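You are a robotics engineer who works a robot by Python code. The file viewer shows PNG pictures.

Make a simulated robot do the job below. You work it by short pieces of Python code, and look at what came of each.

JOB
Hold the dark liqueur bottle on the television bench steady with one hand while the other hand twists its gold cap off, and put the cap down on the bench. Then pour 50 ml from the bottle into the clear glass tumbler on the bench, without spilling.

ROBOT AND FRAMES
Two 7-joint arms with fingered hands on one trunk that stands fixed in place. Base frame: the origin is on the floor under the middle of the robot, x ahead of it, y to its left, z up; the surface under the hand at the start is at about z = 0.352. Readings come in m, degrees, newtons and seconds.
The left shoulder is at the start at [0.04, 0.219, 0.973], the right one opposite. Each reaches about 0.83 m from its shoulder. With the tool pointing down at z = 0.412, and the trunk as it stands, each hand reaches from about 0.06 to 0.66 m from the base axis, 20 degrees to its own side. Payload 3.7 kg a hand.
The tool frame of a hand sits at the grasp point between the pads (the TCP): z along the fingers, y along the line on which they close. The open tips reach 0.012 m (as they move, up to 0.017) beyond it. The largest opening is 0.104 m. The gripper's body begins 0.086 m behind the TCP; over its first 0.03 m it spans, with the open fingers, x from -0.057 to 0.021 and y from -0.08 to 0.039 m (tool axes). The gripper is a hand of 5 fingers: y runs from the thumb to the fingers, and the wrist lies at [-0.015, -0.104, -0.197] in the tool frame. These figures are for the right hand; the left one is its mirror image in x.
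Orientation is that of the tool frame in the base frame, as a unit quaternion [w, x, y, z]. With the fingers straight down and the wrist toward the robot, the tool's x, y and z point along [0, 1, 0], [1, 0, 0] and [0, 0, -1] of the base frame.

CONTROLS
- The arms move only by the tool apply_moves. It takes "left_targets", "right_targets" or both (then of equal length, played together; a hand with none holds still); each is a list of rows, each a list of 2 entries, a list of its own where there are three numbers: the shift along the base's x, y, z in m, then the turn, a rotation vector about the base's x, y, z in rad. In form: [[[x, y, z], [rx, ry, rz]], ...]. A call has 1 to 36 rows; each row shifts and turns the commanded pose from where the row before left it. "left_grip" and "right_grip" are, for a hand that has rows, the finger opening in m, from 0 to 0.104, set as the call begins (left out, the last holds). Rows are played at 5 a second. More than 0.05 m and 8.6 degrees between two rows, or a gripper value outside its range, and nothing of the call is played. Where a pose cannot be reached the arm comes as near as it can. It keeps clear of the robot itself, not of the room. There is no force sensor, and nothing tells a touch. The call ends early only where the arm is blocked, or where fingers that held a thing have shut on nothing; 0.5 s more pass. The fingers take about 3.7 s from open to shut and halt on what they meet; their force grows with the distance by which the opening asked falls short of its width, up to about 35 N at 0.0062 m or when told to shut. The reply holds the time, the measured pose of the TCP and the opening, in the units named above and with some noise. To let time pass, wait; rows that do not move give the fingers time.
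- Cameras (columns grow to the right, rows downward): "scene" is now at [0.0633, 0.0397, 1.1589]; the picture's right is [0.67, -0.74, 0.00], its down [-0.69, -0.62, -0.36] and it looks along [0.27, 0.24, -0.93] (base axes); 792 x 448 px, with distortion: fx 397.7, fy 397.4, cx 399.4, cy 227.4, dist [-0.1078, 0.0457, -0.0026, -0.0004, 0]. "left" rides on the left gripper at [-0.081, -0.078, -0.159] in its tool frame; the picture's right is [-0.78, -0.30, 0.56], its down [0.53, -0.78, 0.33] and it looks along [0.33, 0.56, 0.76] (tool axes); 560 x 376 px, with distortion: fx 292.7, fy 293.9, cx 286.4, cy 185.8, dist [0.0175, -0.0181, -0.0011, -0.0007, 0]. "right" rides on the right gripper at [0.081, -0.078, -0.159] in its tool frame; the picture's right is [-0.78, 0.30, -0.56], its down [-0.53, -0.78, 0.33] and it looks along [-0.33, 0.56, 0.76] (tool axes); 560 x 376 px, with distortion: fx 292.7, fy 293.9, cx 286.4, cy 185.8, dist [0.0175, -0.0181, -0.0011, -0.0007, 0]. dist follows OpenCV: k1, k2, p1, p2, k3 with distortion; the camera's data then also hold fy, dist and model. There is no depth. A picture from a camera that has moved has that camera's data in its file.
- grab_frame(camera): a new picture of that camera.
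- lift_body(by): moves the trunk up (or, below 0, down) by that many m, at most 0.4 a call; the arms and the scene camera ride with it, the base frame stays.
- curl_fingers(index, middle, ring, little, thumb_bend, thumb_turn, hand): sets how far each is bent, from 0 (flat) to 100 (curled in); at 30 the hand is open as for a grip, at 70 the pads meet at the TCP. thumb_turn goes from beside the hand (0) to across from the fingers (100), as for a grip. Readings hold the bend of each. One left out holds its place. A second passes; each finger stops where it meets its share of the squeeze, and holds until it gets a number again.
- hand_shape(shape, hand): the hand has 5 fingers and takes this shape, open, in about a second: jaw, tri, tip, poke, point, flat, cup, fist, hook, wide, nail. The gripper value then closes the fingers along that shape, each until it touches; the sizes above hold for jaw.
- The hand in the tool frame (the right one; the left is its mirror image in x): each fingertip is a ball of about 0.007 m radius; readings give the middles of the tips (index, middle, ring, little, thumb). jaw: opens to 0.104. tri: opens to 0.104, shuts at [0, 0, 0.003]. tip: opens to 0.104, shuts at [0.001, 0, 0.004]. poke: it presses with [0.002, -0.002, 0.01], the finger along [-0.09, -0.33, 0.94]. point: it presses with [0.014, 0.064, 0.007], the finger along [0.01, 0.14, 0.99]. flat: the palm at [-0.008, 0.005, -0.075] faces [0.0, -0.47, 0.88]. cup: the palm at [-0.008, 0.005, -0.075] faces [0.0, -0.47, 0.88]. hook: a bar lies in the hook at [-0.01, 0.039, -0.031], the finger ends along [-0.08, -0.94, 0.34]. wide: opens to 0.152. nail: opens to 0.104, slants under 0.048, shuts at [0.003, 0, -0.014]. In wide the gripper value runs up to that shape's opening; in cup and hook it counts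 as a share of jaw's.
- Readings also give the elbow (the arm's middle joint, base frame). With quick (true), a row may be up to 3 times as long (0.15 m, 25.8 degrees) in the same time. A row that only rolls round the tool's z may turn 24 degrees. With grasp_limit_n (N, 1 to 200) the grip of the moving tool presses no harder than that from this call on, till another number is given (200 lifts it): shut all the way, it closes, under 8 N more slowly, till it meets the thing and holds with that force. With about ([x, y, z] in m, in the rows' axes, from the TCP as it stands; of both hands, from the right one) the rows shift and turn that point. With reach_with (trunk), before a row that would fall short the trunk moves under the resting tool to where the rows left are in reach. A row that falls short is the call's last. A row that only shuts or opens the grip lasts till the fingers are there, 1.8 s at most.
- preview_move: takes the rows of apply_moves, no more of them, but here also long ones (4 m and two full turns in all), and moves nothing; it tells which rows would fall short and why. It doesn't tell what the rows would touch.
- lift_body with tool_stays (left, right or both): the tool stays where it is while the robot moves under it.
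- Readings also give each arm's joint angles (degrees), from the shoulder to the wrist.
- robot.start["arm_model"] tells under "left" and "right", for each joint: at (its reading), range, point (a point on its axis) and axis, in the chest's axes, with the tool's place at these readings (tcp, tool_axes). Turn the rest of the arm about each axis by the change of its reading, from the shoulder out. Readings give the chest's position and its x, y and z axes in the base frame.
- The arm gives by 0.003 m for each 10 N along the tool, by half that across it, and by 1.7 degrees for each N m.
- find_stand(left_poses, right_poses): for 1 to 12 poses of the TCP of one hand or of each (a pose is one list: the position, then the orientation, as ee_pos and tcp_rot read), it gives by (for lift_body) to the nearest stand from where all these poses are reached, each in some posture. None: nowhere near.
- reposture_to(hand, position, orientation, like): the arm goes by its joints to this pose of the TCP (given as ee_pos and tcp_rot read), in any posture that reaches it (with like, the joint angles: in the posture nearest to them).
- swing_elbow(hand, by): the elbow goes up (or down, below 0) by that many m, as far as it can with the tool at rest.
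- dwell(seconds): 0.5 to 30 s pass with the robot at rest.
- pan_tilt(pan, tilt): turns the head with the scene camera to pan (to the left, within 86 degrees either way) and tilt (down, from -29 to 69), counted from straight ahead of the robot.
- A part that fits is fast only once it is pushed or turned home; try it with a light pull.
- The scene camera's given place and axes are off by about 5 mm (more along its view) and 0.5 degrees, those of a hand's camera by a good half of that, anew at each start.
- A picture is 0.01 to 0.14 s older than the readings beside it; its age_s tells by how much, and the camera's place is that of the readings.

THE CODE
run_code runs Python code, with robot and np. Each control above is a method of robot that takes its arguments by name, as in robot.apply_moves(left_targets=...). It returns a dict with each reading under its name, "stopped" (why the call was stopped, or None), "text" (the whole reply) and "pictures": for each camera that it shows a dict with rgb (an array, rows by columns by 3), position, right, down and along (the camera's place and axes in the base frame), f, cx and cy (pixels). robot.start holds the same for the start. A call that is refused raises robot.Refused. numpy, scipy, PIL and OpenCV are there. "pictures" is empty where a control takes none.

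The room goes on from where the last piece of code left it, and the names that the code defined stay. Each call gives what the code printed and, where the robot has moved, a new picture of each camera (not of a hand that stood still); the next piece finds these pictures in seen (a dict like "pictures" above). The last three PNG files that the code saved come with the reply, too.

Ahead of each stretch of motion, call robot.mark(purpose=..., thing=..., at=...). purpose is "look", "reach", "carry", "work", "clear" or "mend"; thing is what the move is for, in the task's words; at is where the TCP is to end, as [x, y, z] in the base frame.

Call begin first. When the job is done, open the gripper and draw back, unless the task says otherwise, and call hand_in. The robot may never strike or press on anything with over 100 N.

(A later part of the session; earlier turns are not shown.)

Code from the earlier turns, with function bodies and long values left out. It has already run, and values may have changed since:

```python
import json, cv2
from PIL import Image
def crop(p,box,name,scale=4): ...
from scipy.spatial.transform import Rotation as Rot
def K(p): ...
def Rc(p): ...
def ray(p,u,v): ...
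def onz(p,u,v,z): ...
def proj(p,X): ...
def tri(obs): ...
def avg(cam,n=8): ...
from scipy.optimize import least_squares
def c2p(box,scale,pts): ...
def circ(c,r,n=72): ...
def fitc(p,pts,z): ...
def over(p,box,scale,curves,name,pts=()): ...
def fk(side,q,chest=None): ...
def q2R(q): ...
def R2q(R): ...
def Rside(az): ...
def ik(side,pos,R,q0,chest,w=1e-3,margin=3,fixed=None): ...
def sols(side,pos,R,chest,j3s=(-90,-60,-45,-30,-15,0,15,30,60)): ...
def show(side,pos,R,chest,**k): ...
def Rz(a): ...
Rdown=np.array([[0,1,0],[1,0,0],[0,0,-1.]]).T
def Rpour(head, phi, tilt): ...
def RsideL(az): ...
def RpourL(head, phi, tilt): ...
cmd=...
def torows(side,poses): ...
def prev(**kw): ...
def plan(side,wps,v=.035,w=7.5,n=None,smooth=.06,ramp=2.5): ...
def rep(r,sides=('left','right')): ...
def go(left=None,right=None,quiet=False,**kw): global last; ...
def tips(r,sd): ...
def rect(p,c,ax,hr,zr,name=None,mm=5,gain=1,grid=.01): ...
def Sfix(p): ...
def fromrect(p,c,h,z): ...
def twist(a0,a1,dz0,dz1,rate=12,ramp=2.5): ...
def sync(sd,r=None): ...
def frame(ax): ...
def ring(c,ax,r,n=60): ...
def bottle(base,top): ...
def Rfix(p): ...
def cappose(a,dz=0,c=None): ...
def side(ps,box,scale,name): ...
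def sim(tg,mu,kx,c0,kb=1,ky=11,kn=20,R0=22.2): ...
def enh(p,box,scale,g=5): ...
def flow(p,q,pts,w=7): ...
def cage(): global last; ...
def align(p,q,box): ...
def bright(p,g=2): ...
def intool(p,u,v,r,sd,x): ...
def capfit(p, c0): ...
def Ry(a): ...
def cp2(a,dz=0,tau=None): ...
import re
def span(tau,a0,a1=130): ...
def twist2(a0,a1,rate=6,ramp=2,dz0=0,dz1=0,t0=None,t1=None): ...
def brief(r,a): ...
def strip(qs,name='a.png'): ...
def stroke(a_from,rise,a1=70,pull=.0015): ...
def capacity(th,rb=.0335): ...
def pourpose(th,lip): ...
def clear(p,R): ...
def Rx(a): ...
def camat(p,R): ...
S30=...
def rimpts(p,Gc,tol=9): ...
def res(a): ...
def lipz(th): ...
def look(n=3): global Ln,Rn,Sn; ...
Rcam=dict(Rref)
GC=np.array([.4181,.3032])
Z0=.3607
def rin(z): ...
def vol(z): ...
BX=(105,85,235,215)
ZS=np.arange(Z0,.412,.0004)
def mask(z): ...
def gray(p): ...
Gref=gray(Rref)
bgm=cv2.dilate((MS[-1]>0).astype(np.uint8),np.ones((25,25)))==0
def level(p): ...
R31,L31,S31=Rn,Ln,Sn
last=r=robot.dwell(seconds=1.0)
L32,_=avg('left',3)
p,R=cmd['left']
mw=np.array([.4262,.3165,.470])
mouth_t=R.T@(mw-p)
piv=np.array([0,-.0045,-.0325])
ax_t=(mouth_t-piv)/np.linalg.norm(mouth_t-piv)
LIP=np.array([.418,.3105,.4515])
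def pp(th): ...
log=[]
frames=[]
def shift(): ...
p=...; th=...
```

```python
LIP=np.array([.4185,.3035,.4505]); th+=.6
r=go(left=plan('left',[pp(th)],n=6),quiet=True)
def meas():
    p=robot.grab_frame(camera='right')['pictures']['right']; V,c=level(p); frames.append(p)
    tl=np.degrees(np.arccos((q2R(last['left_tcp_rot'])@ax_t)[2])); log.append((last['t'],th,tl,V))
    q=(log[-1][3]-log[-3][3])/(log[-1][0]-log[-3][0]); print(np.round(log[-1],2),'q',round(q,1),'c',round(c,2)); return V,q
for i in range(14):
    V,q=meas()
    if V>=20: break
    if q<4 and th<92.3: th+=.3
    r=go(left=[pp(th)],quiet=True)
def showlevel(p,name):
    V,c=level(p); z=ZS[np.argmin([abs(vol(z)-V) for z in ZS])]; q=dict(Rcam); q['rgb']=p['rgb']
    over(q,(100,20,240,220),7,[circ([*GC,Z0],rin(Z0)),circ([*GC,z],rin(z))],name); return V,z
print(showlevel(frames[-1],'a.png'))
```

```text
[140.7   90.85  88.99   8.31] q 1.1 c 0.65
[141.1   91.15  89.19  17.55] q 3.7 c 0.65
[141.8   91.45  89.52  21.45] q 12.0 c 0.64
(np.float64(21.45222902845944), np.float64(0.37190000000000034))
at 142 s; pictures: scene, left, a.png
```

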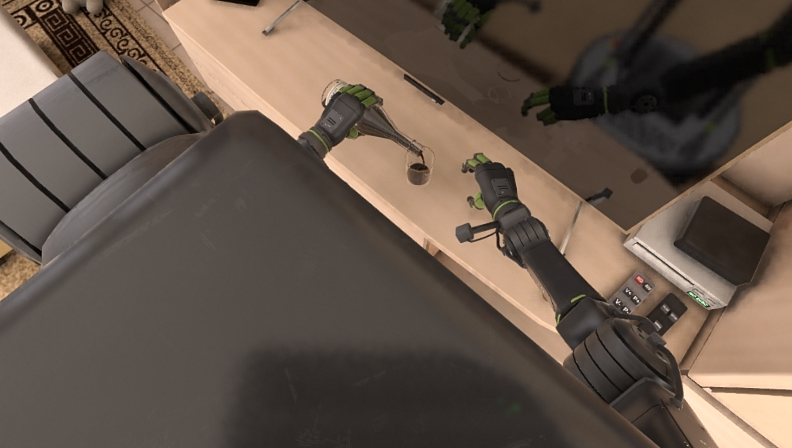

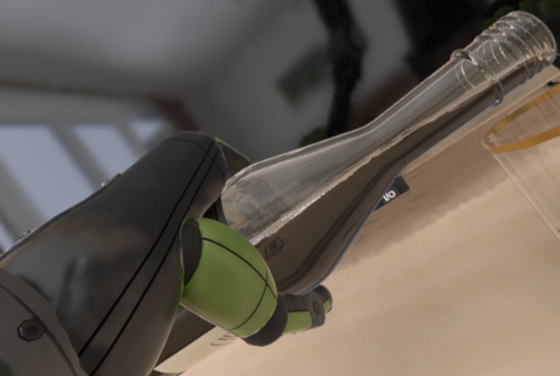

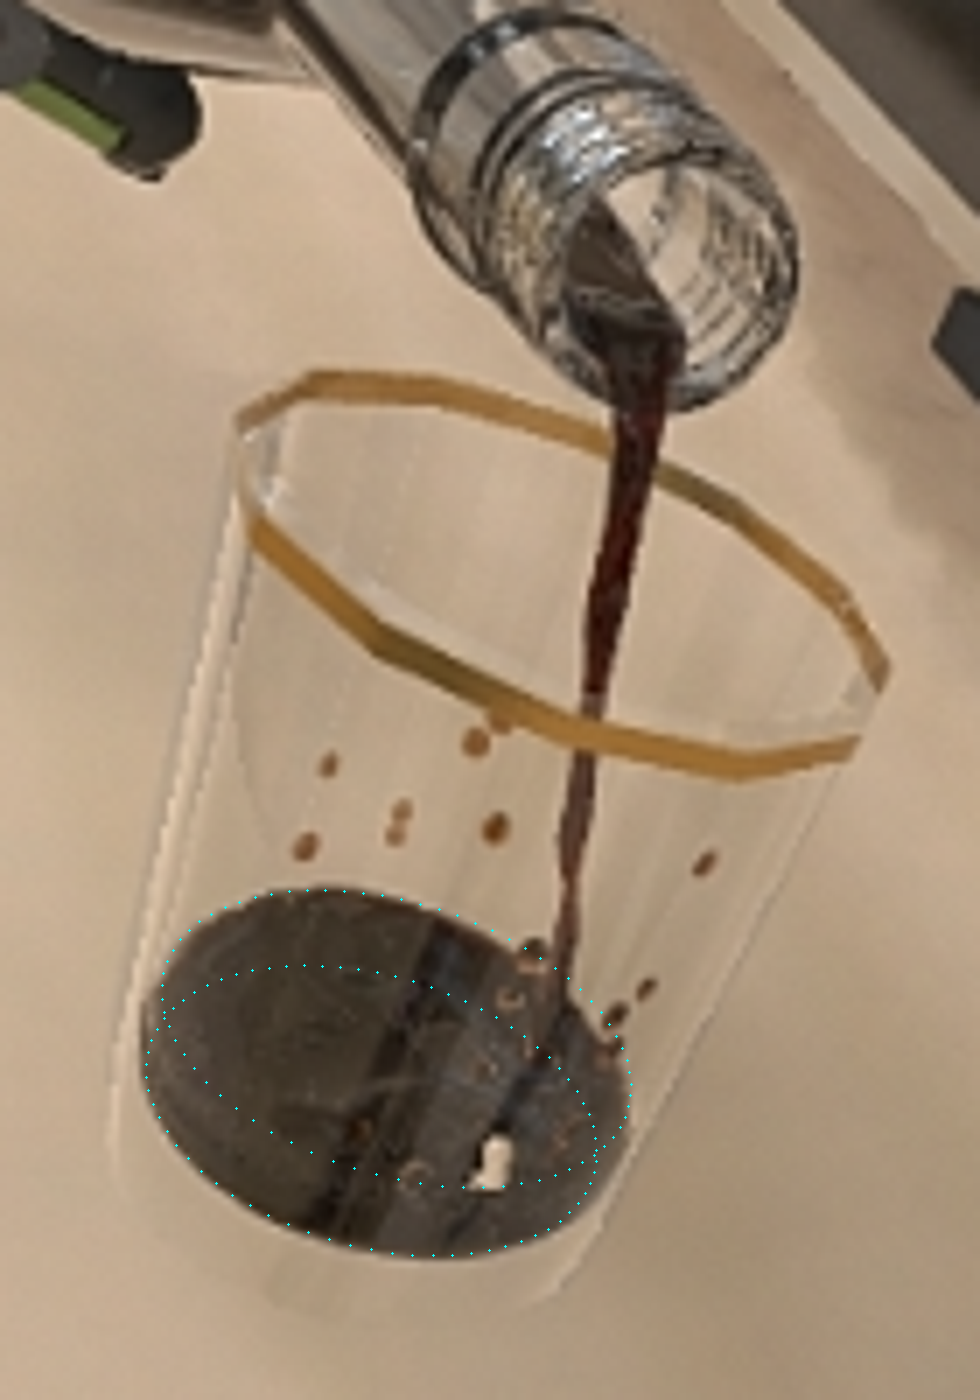

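```python
hist=[(141.8,21.45)]
def now(f):
    try: return float(re.findall(r'[\d.]+',str(f['taken']))[0])
    except Exception: return None
tprev=144.3
for i in range(40):
    f=robot.grab_frame(camera='right'); p=f['pictures']['right']; V,c=level(p); frames.append(p)
    t=now(f)
    if t is None or t<100: t=max(tprev,last['t'])
    hist.append((t,V)); old=[h for h in hist if h[0]<=t-1.0]; o=old[-1] if old else hist[0]
    q=(V-o[1])/max(t-o[0],.3)
    if i==0: print(f['taken'])
    print(round(t,2),th,round(V,1),round(q,1))
    if V+q*.6+.5>=50: break
    if q<1.8 and th<93: th+=.15
    r=go(left=[pp(th)],quiet=True)
back=[pourpose(th-d,LIP+[0,0,dz]) for d,dz in [(2,0),(4.5,.001),(7,.003),(9,.005),(10,.006)]]
r=go(left=back); th-=10
R33,_=avg('right',4)
print(showlevel(R33,'a.png'))
```

```text
144.3 91.44999999999997 34.2 5.1
144.8 91.44999999999997 35.0 4.5
145.1 91.44999999999997 35.8 4.3
145.4 91.44999999999997 35.8 1.5
146.1 91.59999999999998 42.3 6.5
146.5 91.59999999999998 40.7 4.4
146.8 91.59999999999998 43.1 5.2
147.1 91.59999999999998 44.8 2.5
147.4 91.59999999999998 44.8 1.9
147.7 91.59999999999998 44.8 3.4
148.0 91.59999999999998 46.4 2.7
148.3 91.59999999999998 44.8 0.0
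148.6 91.74999999999999 47.2 2.1
148.9 91.74999999999999 45.6 0.7
149.3 91.89999999999999 49.7 5.0
t 150.7 stopped None chest [0.0005, 0.0024, 0.9776]
left [0.435, 0.448, 0.4255] err mm [-1.7  0.7 -1.3] deg [0.3  0.12 0.  ] gap 0.0381 bend [59.0, 66.0, 62.0, 54.0, 50.0, 98.0] q [5.7, 15.7, 37.4, 31.1, 134.3, -61.0, -134.7] elb [0.0855, 0.3161, 0.6753]
left joints allow a turn about the tool's z of : [20.0, -110.0]
(np.float64(51.374183914680756), np.float64(0.38670000000000077))
at 151 s; pictures: scene, left, a.png
```

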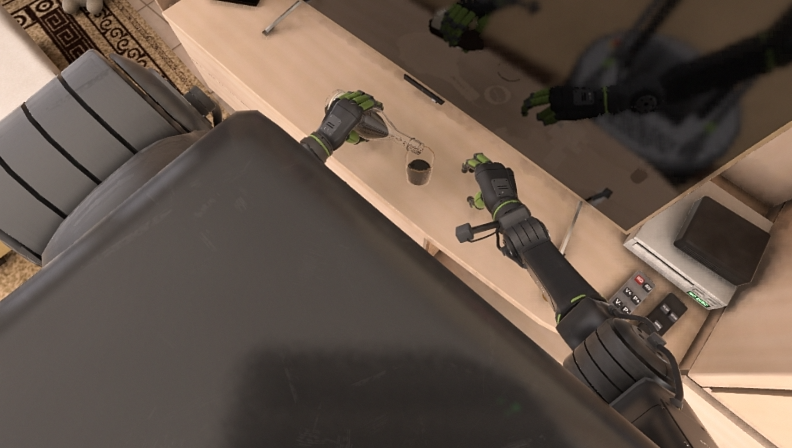

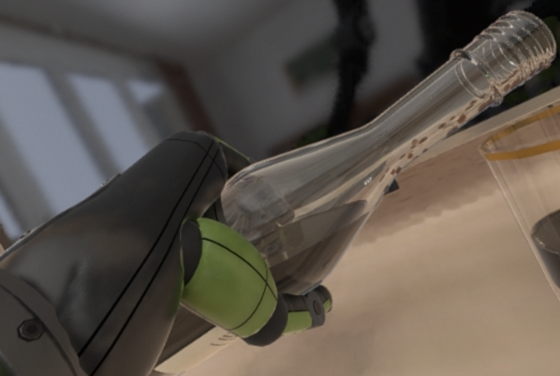

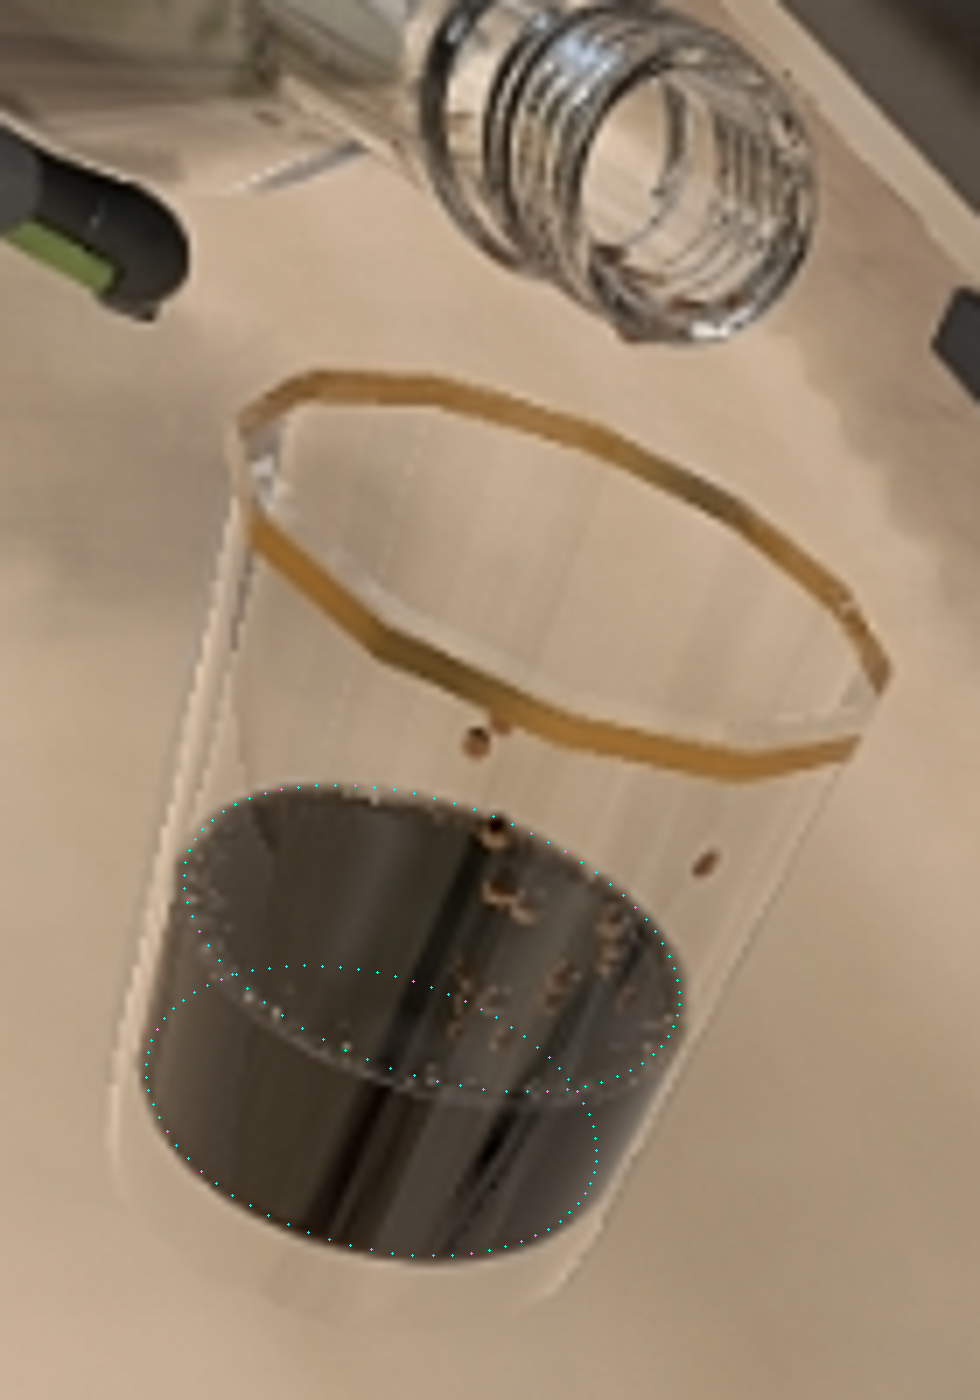

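```python
R34,_=avg('right',8); S34,_=avg('scene',6); L34,_=avg('left',4)
print(level(R34))
q=dict(Rcam); q['rgb']=R34['rgb']
rect(q,[*GC,0],[0,0,1],.04,(.325,.415),'a.png',mm=11,grid=.005)
side([S30,S34],(360,110,480,220),7,'b.png')
Image.fromarray(R34['rgb']).resize((1400,940),Image.BICUBIC).save('c.png')
ra=gray(R34)/Gref; ra/=np.median(ra[bgm]); big=cv2.resize((1-ra).astype(np.float32),None,fx=4,fy=4,interpolation=cv2.INTER_LINEAR)
cn=max(cv2.findContours((big>.32).astype(np.uint8),cv2.RETR_EXTERNAL,cv2.CHAIN_APPROX_NONE)[0],key=len)[::6,0]; cn=(cn+.5)/4-.5+BX[:2]
dv=GC-Rcam['position'][:2]; dv/=np.linalg.norm(dv); hv=np.array([dv[1],-dv[0]])
def rs(a):
    c=GC+hv*a[0]; uv=proj(Rcam,np.vstack([circ([*c,a[1]],a[2]),circ([*c,a[3]],a[4])])); h=cv2.convexHull(uv.astype(np.float32))
    return [cv2.pointPolygonTest(h,(float(x),float(y)),True) for x,y in cn]
a_=least_squares(rs,[.0101-.01,Z0,.0245,.386,.0257],diff_step=1e-3,loss='soft_l1',x_scale=1e-3).x
print(a_,np.pi*(a_[3]-a_[1])*(a_[2]**2+a_[2]*a_[4]+a_[4]**2)/3*1e6)
```

```text
(np.float64(51.374183914680756), np.float64(0.6579555555555556))
[0.0001 0.3604 0.0249 0.3859 0.0263] 52.41642736251276
at 151 s; pictures: a.png, b.png, c.png
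```

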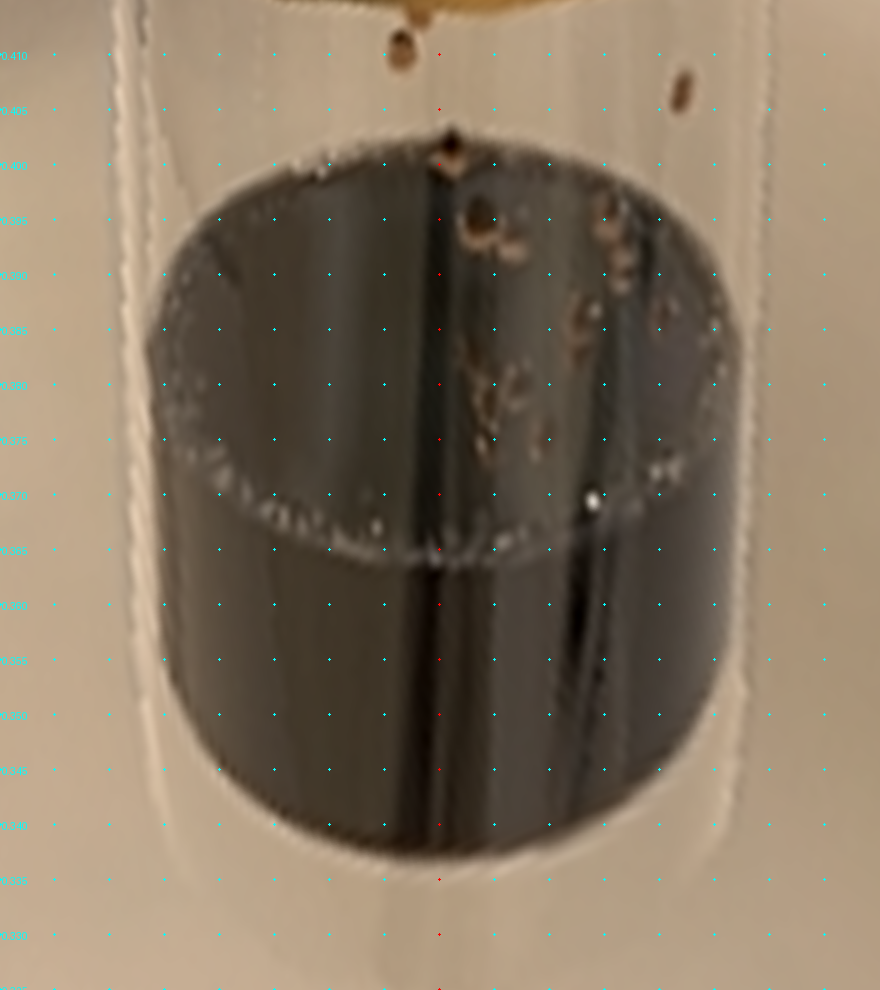

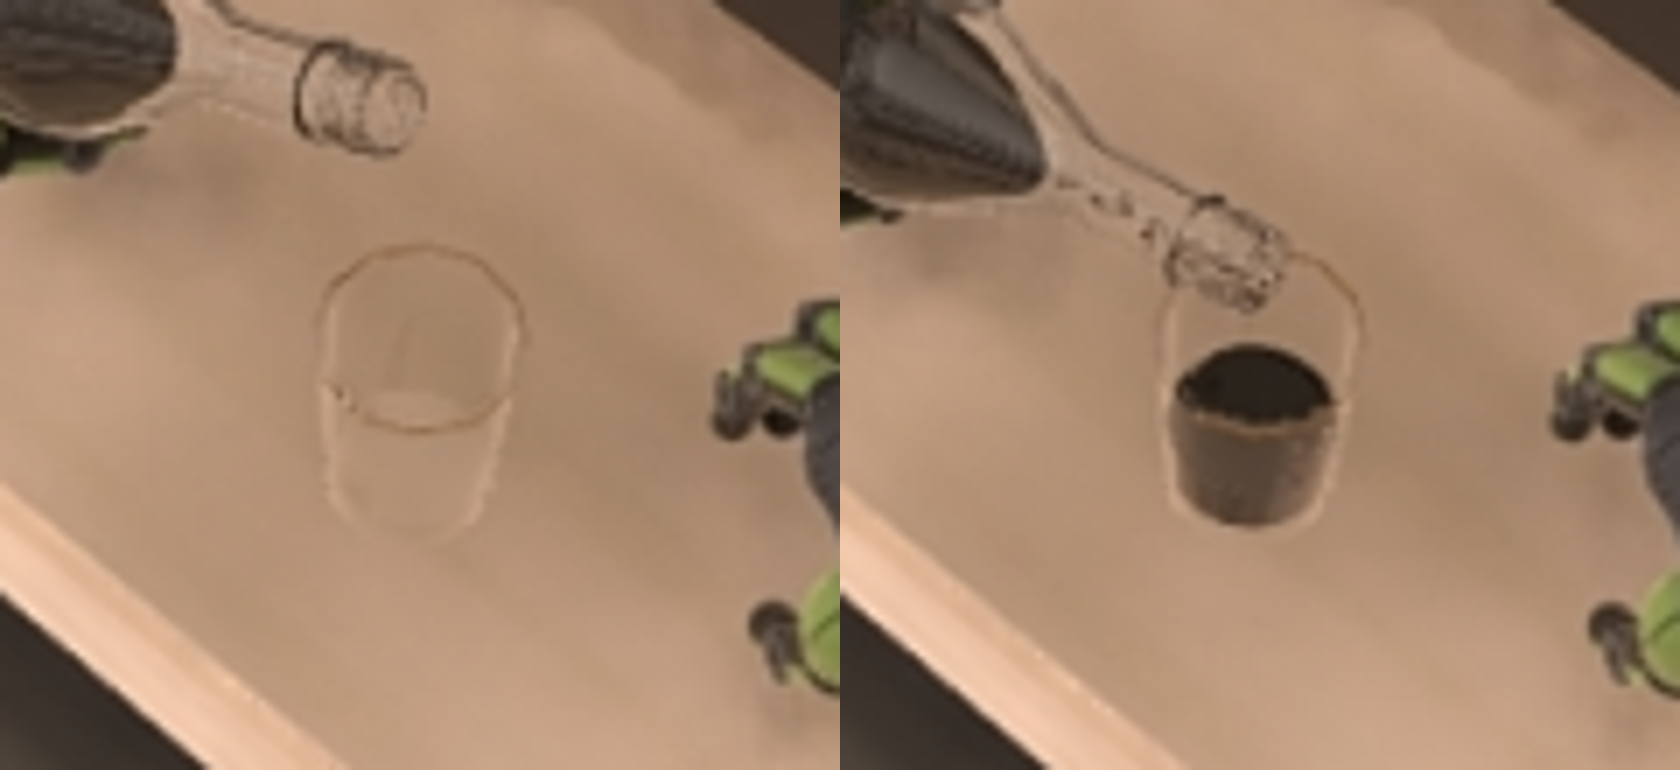

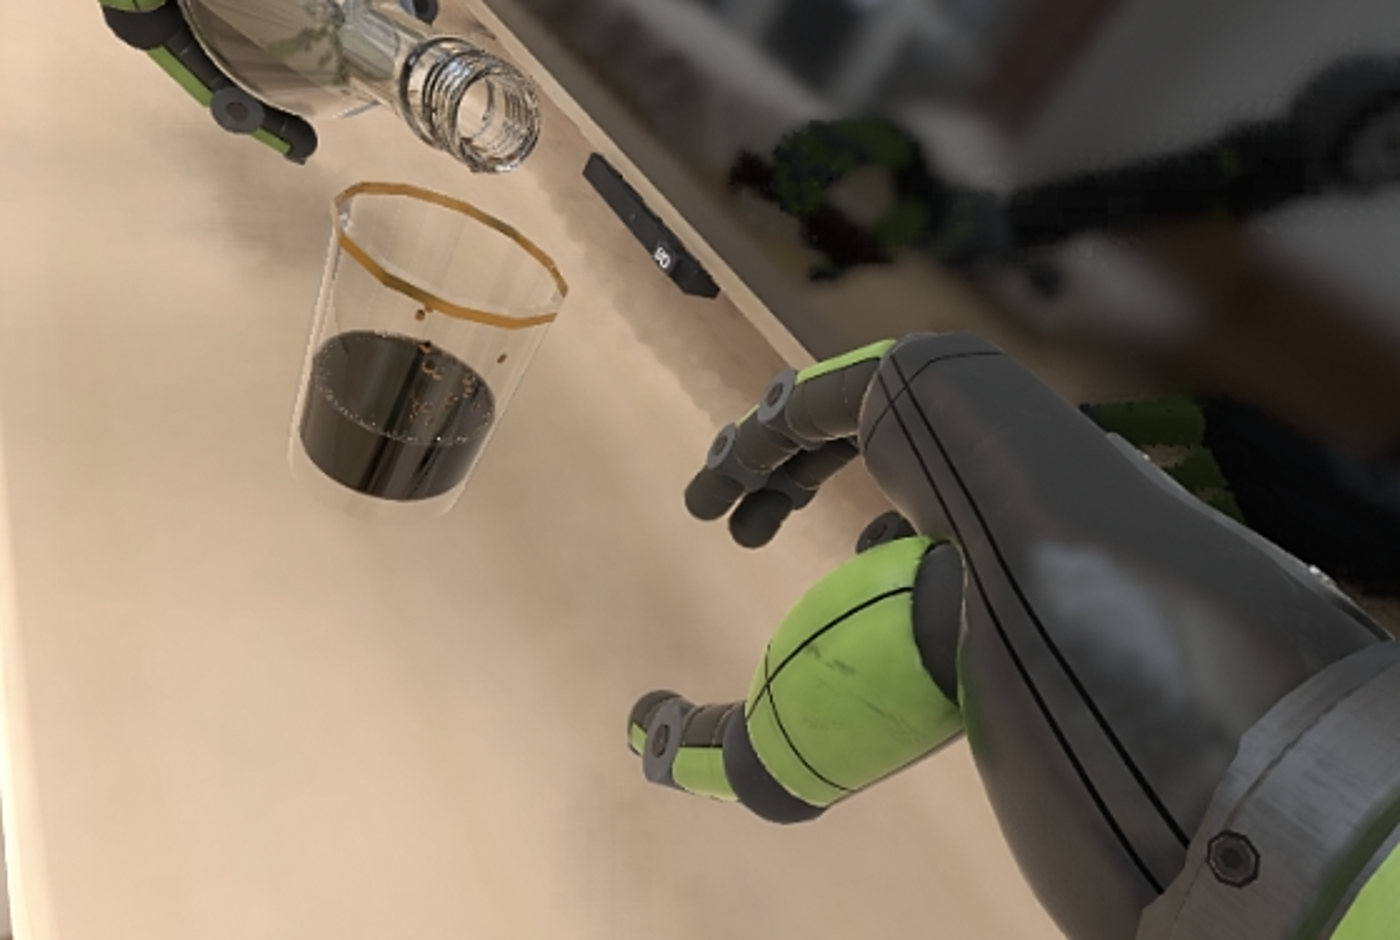

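```python
mouth_t=np.array([-.149,.0075,-.030]); ax_t=(mouth_t-piv)/np.linalg.norm(mouth_t-piv)
def upright(az,basep):
    R=RsideL(az); a=R@ax_t; c_=np.cross(a,[0,0,1]); R=Rot.from_rotvec(c_/np.linalg.norm(c_)*np.arcsin(np.linalg.norm(c_))).as_matrix()@R
    return (np.array(basep)+[0,0,.249]-R@mouth_t,R)
home=np.array([.389,.1065,.3525])
wl=[pourpose(64,[.417,.312,.53]),pourpose(30,[.405,.32,.68]),pourpose(9,[.385,.295,.735]),upright(-39,[.365,.18,.475]),upright(-39,home+[-.002,.004,.065]),upright(-39,home+[0,0,.014])]
pl=plan('left',wl,v=.024,w=5,smooth=.035,ramp=3.5)
pr=plan('right',[([.42,.10,.47],Rz(38)@Rdown@Rx(-20)@Ry(12)),([.385,-.10,.50],Rz(32)@Rdown@Rx(-15)@Ry(15))],n=16); pr+=[pr[-1]]*(len(pl)-len(pr))
print(len(pl),[clear(*x) for x in pl[:3]],np.min([clear(*x) for x in pl[3:]],0))
prev(left=pl+[upright(-39,home)] if len(pl)<36 else pl)
t_=robot.preview_move(left_targets=torows('left',pl),right_targets=torows('right',pr)); print(t_['text'][:200])
if 'every row' in t_['text'] and np.min([clear(*x)[0] for x in pl[3:]])>.02:
    robot.mark(purpose='carry',thing='dark liqueur bottle',at=[float(x) for x in upright(-39,home)[0]])
    r=go(left=pl,right=pr,right_grip=.09); print(r['left_fingertips'],shift())
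    R35,_=avg('right',3); L35,_=avg('left',3); S35,_=avg('scene',4)
    B=bottle(home+[0,0,.014],home+[0,0,.014+.2515])
    over(Rfix(R35),(40,0,300,260),4,B,'a.png'); over(Sfix(S35),(440,160,545,270),9,B,'b.png'); over(L35,(140,0,560,376),3,B,'c.png')
```

```text
31 [(np.float64(0.015), np.float64(0.035)), (np.float64(0.022), np.float64(0.035)), (np.float64(0.033), np.float64(0.035))] [0.035 0.014]
left hand would fall short: row 26, 27, 28, 29, 30, 31, 32 (row 26: the arm would meet the robot's body; short by 0.02 m and 0.0 degrees; another posture of the arm reaches the last pose; with reach_with the robot looks for a place from which the rows are in reach)
left hand would fall short: row 26, 27, 28, 29, 30 (row 26: the arm would meet the robot's body; short by 0.019 m and 0.0 degrees; another posture of the arm reaches the last pose; with reach_with the
at 151 s; pictures: scene
```

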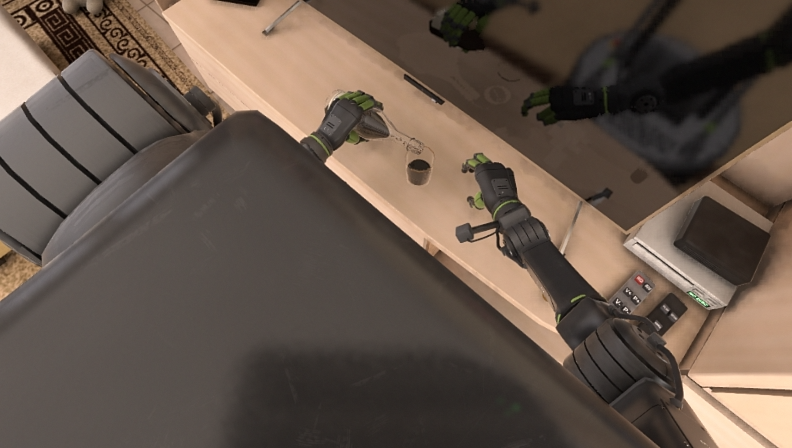

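```python
def retpath(az,hm):
    wl=[pourpose(64,[.417,.312,.53]),pourpose(30,[.405,.32,.68]),pourpose(9,[.385,.295,.735]),upright(az,[.368,.185,.475]),upright(az,hm+[-.002,.008,.06]),upright(az,hm+[0,0,.014])]
    return plan('left',wl,v=.024,w=5,smooth=.035,ramp=3.5)
for az,hm in [(-43,home),(-45,home),(-48,home),(-45,home+[0,.01,0]),(-52,home)]:
    pe,Re=upright(az,hm)
    print(az,hm); prev(left=retpath(az,hm)+[(pe,Re),(pe-Re[:,2]*.10+[0,0,.015],Re),([.28,.27,.58],Re)])
```

```text
-43 [0.389  0.1065 0.3525]
left hand would fall short: row 25, 26, 27, 28, 29, 30, 31, 32 (row 25: the arm would meet the robot's body; short by 0.012 m and 0.0 degrees; another posture of the arm reaches the last pose; with reach_with the robot looks for a place from which the rows are in reach)
-45 [0.389  0.1065 0.3525]
left hand would fall short: row 25, 26, 27, 28, 29, 30, 31, 32 (row 25: the arm would meet the robot's body; short by 0.012 m and 0.0 degrees; another posture of the arm reaches the last pose; with reach_with the robot looks for a place from which the rows are in reach)
-48 [0.389  0.1065 0.3525]
left hand would fall short: row 26, 27, 28, 29, 30, 31, 32, 33 (row 26: the arm would meet the other arm; short by 0.014 m and 0.0 degrees; another posture of the arm reaches the last pose; with reach_with the robot looks for a place from which the rows are in reach)
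-45 [0.389  0.1165 0.3525]
left hand would fall short: row 25, 26, 27, 28, 29, 30, 31, 32 (row 25: the arm would meet the robot's body; short by 0.004 m and 0.0 degrees; another posture of the arm reaches the last pose; with reach_with the robot looks for a place from which the rows are in reach)
-52 [0.389  0.1065 0.3525]
left hand would fall short: row 26, 27, 28, 29, 30, 31, 32, 33 (row 26: the arm would meet the other arm; short by 0.014 m and 0.0 degrees; another posture of the arm reaches the last pose; with reach_with the robot looks for a place from which the rows are in reach)
at 151 s; pictures: scene
```

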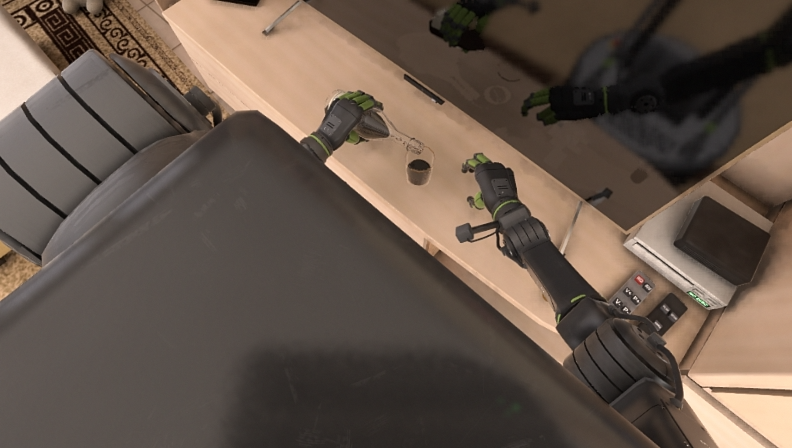

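```python
pr0=plan('right',[([.42,.10,.47],Rz(38)@Rdown@Rx(-20)@Ry(12)),([.385,-.10,.50],Rz(32)@Rdown@Rx(-15)@Ry(15))],n=16)
for az,hm in [(-45,home),(-45,home+[0,.012,0]),(-48,home),(-48,home+[.003,.008,0]),(-52,home),(-56,home)]:
    pe,Re=upright(az,hm); pl=retpath(az,hm)+[(pe,Re),(pe-Re[:,2]*.10+[0,0,.015],Re),([.28,.27,.58],Re)]
    print(az,hm); prev(left=pl,right=pr0+[pr0[-1]]*(len(pl)-len(pr0)))
```

```text
-45 [0.389  0.1065 0.3525]
every row is in reach
-45 [0.389  0.1185 0.3525]
every row is in reach
-48 [0.389  0.1065 0.3525]
every row is in reach
-48 [0.392  0.1145 0.3525]
every row is in reach
-52 [0.389  0.1065 0.3525]
every row is in reach
-56 [0.389  0.1065 0.3525]
every row is in reach
at 151 s; pictures: scene
```

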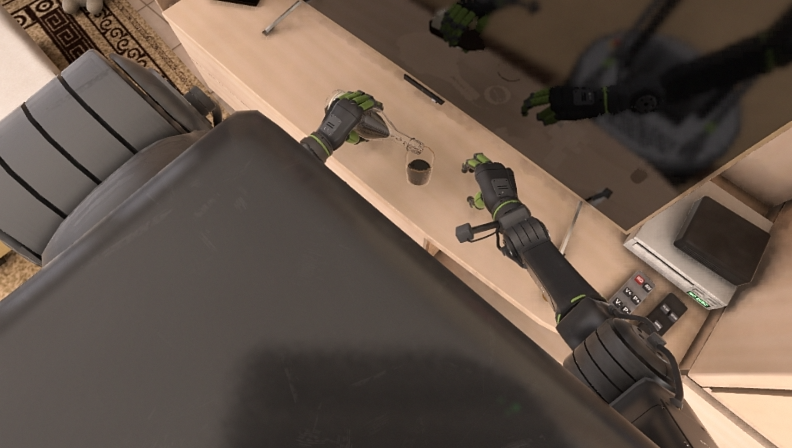

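```python
az=-46
pl=retpath(az,home); pr=pr0+[pr0[-1]]*(len(pl)-len(pr0))
print(len(pl),len(pr0))
for (p,R),(q,_) in zip(pl,pr):
    print(np.round(p,3), np.round(R@ax_t,2), np.round(clear(p,R),3), np.round(q,3))
print(cmd['left'][0], cmd['right'][0])
print(prev(left=pl,right=pr))
```

```text
30 16
[0.437 0.447 0.428] [ 0.06 -0.98  0.21] [0.015 0.035] [0.454 0.191 0.408]
[0.437 0.446 0.431] [ 0.06 -0.97  0.24] [0.023 0.035] [0.449 0.18  0.415]
[0.437 0.445 0.437] [ 0.06 -0.95  0.3 ] [0.034 0.035] [0.442 0.161 0.428]
[0.436 0.443 0.445] [ 0.06 -0.92  0.38] [0.049 0.035] [0.436 0.142 0.441]
[0.436 0.44  0.453] [ 0.06 -0.88  0.46] [0.062 0.037] [0.429 0.123 0.454]
[0.435 0.434 0.464] [ 0.06 -0.84  0.54] [0.069 0.042] [0.422 0.103 0.465]
[0.433 0.427 0.477] [ 0.06 -0.79  0.61] [0.064 0.048] [0.417 0.082 0.472]
[0.432 0.419 0.49 ] [ 0.06 -0.74  0.67] [0.059 0.056] [0.413 0.059 0.476]
[0.43  0.41  0.504] [ 0.06 -0.67  0.74] [0.058 0.065] [0.409 0.035 0.48 ]
[0.428 0.402 0.517] [ 0.06 -0.61  0.79] [0.063 0.074] [0.405 0.012 0.483]
[0.426 0.393 0.53 ] [ 0.06 -0.54  0.84] [0.072 0.084] [ 0.401 -0.011  0.487]
[0.424 0.382 0.542] [ 0.06 -0.46  0.89] [0.071 0.093] [ 0.396 -0.035  0.49 ]
[0.42  0.368 0.553] [ 0.06 -0.38  0.92] [0.056 0.102] [ 0.392 -0.058  0.494]
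[0.416 0.35  0.563] [ 0.06 -0.3   0.95] [0.04  0.111] [ 0.388 -0.081  0.497]
[0.411 0.331 0.573] [ 0.06 -0.22  0.97] [0.036 0.12 ] [ 0.386 -0.095  0.499]
[0.407 0.312 0.58 ] [ 0.06 -0.15  0.99] [0.042 0.127] [ 0.385 -0.1    0.5  ]
[0.404 0.29  0.583] [ 0.05 -0.1   0.99] [0.046 0.131] [ 0.385 -0.1    0.5  ]
[0.402 0.267 0.583] [ 0.04 -0.08  1.  ] [0.046 0.13 ] [ 0.385 -0.1    0.5  ]
[0.4   0.244 0.581] [ 0.03 -0.06  1.  ] [0.045 0.129] [ 0.385 -0.1    0.5  ]
[0.398 0.22  0.579] [ 0.02 -0.04  1.  ] [0.045 0.127] [ 0.385 -0.1    0.5  ]
[0.396 0.196 0.577] [ 0.01 -0.02  1.  ] [0.05  0.125] [ 0.385 -0.1    0.5  ]
[0.396 0.174 0.573] [ 0.   -0.01  1.  ] [0.061 0.12 ] [ 0.385 -0.1    0.5  ]
[0.398 0.153 0.563] [ 0. -0.  1.] [0.072 0.111] [ 0.385 -0.1    0.5  ]
[0.402 0.135 0.549] [ 0. -0.  1.] [0.084 0.097] [ 0.385 -0.1    0.5  ]
[0.406 0.118 0.533] [ 0. -0.  1.] [0.087 0.081] [ 0.385 -0.1    0.5  ]
[0.41  0.103 0.516] [ 0. -0.  1.] [0.091 0.064] [ 0.385 -0.1    0.5  ]
[0.413 0.093 0.496] [ 0. -0.  1.] [0.095 0.044] [ 0.385 -0.1    0.5  ]
[0.414 0.089 0.48 ] [ 0. -0.  1.] [0.098 0.028] [ 0.385 -0.1    0.5  ]
[0.415 0.087 0.47 ] [ 0. -0.  1.] [0.1   0.018] [ 0.385 -0.1    0.5  ]
[0.415 0.086 0.467] [ 0. -0.  1.] [0.101 0.014] [ 0.385 -0.1    0.5  ]
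[0.4367 0.4473 0.4268] [0.455 0.195 0.405]
every row is in reach
None
at 151 s; pictures: scene
```

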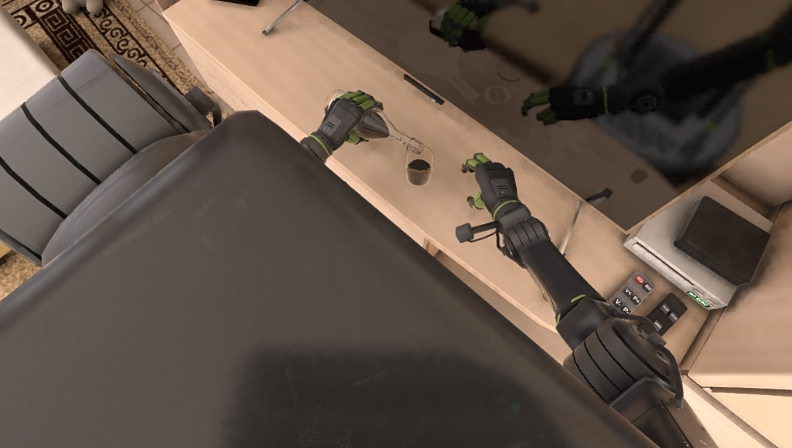

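```python
robot.mark(purpose='carry',thing='dark liqueur bottle',at=[float(x) for x in upright(az,home)[0]])
r=go(left=pl,right=pr,right_grip=.09)
print(shift())
```

```text
t 157.3 stopped None chest [-0.0001, -0.0007, 0.9778]
left [0.4135, 0.0847, 0.4674] err mm [-1.3 -1.5  0.5] deg [0.67 0.07 0.12] gap 0.0381 bend [59.0, 66.0, 62.0, 55.0, 50.0, 98.0] q [-8.7, -7.8, 1.5, 53.0, 163.9, -49.0, -89.8] elb [0.012, 0.1769, 0.662]
right [0.3854, -0.1016, 0.5006] err mm [ 0.4 -1.6  0.6] deg [ 0.22  0.43 -0.37] gap 0.0894 bend [35.0, 36.0, 95.0, 96.0, 36.0, 98.0] q [11.8, 45.3, -53.8, 103.0, -145.9, 20.3, -158.3] elb [0.0968, -0.4301, 0.7467]
left joints allow a turn about the tool's z of : [20.0, -190.0]
right joints allow a turn about the tool's z of : [20.0, -10.0]
1.25
at 157 s; pictures: scene, right, left
```

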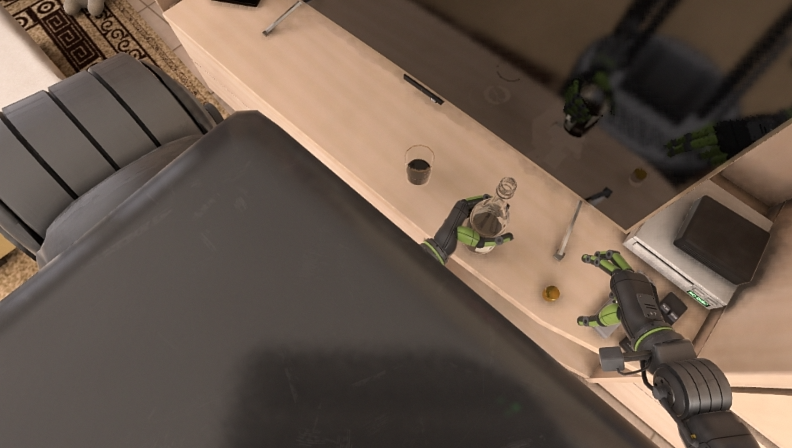

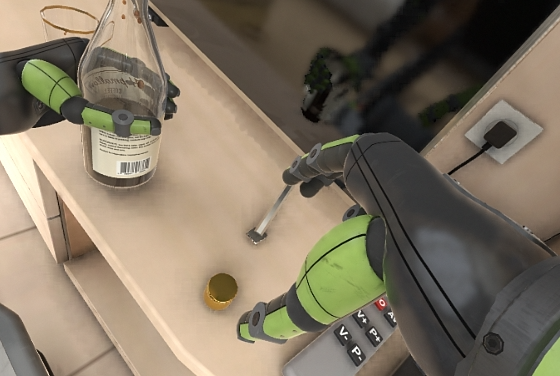

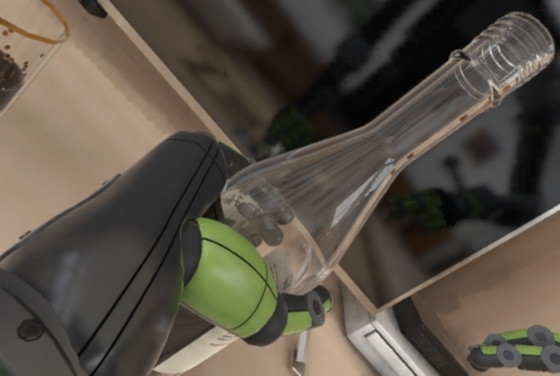

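```python
ps,_=avg('scene',6); prr,_=avg('right',6)
B=bottle(home+[0,0,.014],home+[0,0,.2655])
over(Sfix(ps),(440,160,550,270),7,B,'/tmp/a.png')
over(Rfix(prr),(30,0,230,220),4,B,'/tmp/b.png')
p0=robot.start['pictures']['scene']
print({k:(np.round(v,3) if k!='rgb' and not isinstance(v,str) else None) for k,v in p0.items()})
Image.fromarray(p0['rgb']).save('/tmp/c.png')
```

```text
{'position': array([0.063, 0.04 , 1.159]), 'right': array([ 0.667, -0.745,  0.   ]), 'down': array([-0.694, -0.622, -0.361]), 'along': array([ 0.269,  0.24 , -0.932]), 'f': np.float64(397.7), 'cx': np.float64(399.4), 'cy': np.float64(227.4), 'fy': np.float64(397.4), 'dist': array([-0.108,  0.046, -0.003, -0.   ,  0.   ]), 'model': None, 'age_s': np.float64(0.026), 'rgb': None}
at 157 s; pictures: a.png, b.png, c.png
```

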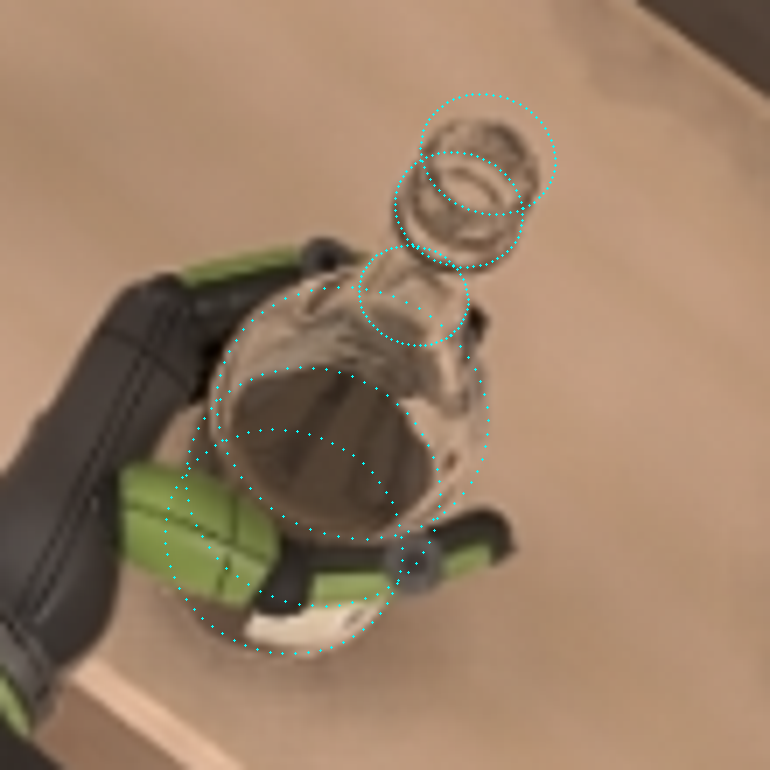

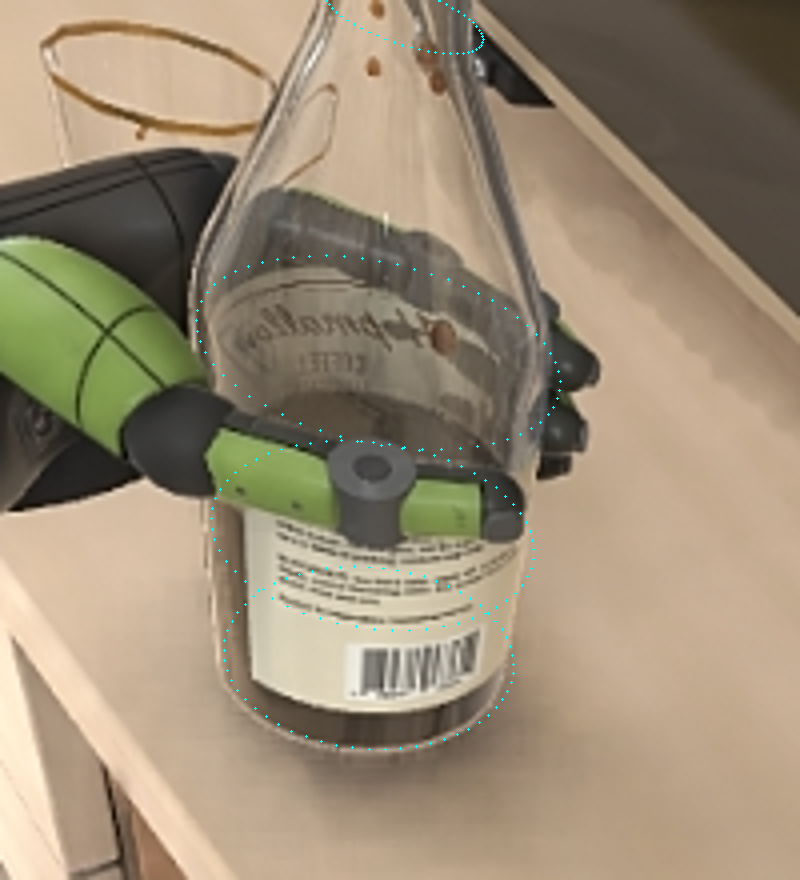

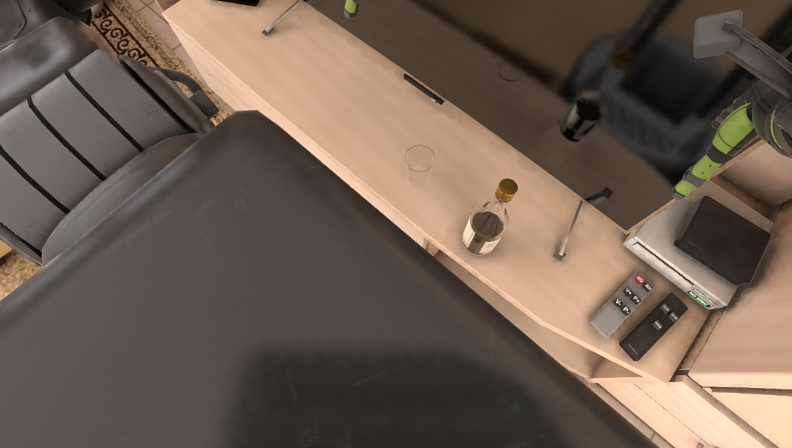

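```python
B0=bottle(home,home+[0,0,.2515])
pts0=[home+[.037*np.cos(np.radians(a)),.037*np.sin(np.radians(a)),.02] for a in range(120,271,15)]
over(Sfix(p0),(450,200,520,270),11,B0[:1],'/tmp/a.png',pts0)
over(Sfix(ps),(450,200,520,270),11,B[:1],'/tmp/b.png',[q+[0,0,.014] for q in pts0])
pe,Re=upright(az,home); print(pe, Re.round(3))
```

```text
[0.4148 0.0862 0.4529] [[ 0.069  0.717  0.694]
 [ 0.044  0.693 -0.72 ]
 [-0.997  0.08   0.017]]
at 157 s; pictures: a.png, b.png
```

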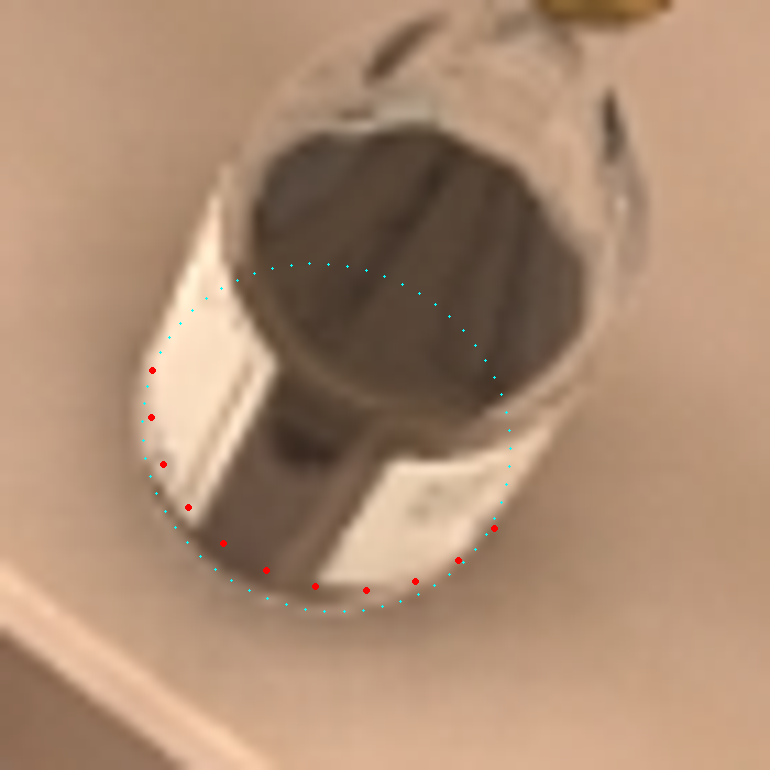

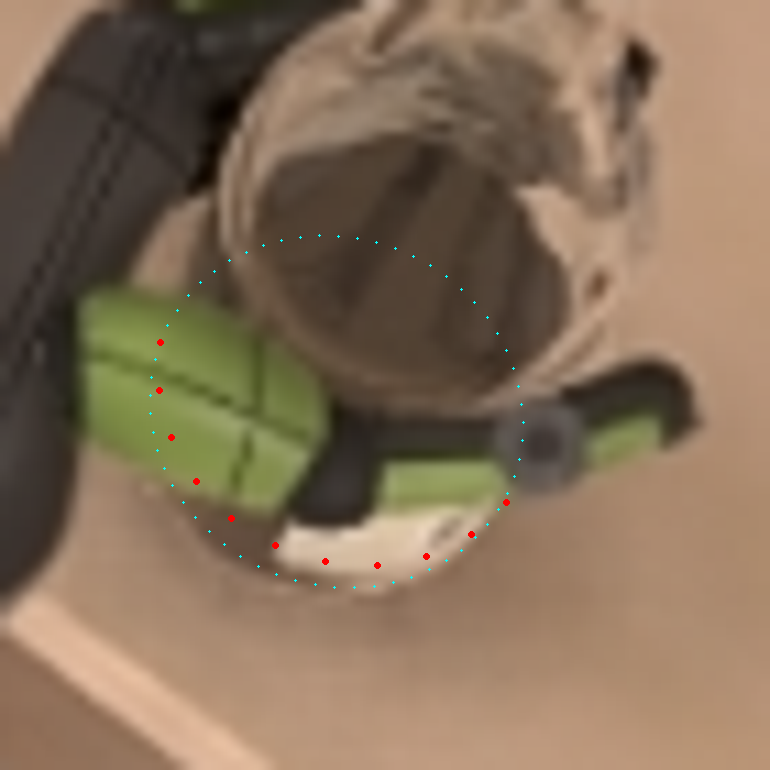

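```python
r=go(left=plan('left',[(pe+[0,0,.0003],Re)],v=.005))
print(shift())
ps,_=avg('scene',6); prr,_=avg('right',6)
over(Sfix(ps),(440,160,550,270),7,B0,'/tmp/a.png')
over(Rfix(prr),(30,0,230,220),4,B0,'/tmp/b.png')
```

```text
t 158.8 stopped None chest [-0.0001, -0.0007, 0.9778]
left [0.4131, 0.0884, 0.4538] err mm [-1.7  2.2  0.6] deg [0.45 0.17 0.04] gap 0.0381 bend [59.0, 66.0, 62.0, 56.0, 50.0, 98.0] q [-6.0, -7.7, 2.5, 46.7, 163.9, -52.6, -90.5] elb [0.0291, 0.178, 0.6551]
left joints allow a turn about the tool's z of : [20.0, -190.0]
1.7677669529663689
at 159 s; pictures: scene, left, a.png, b.png
```

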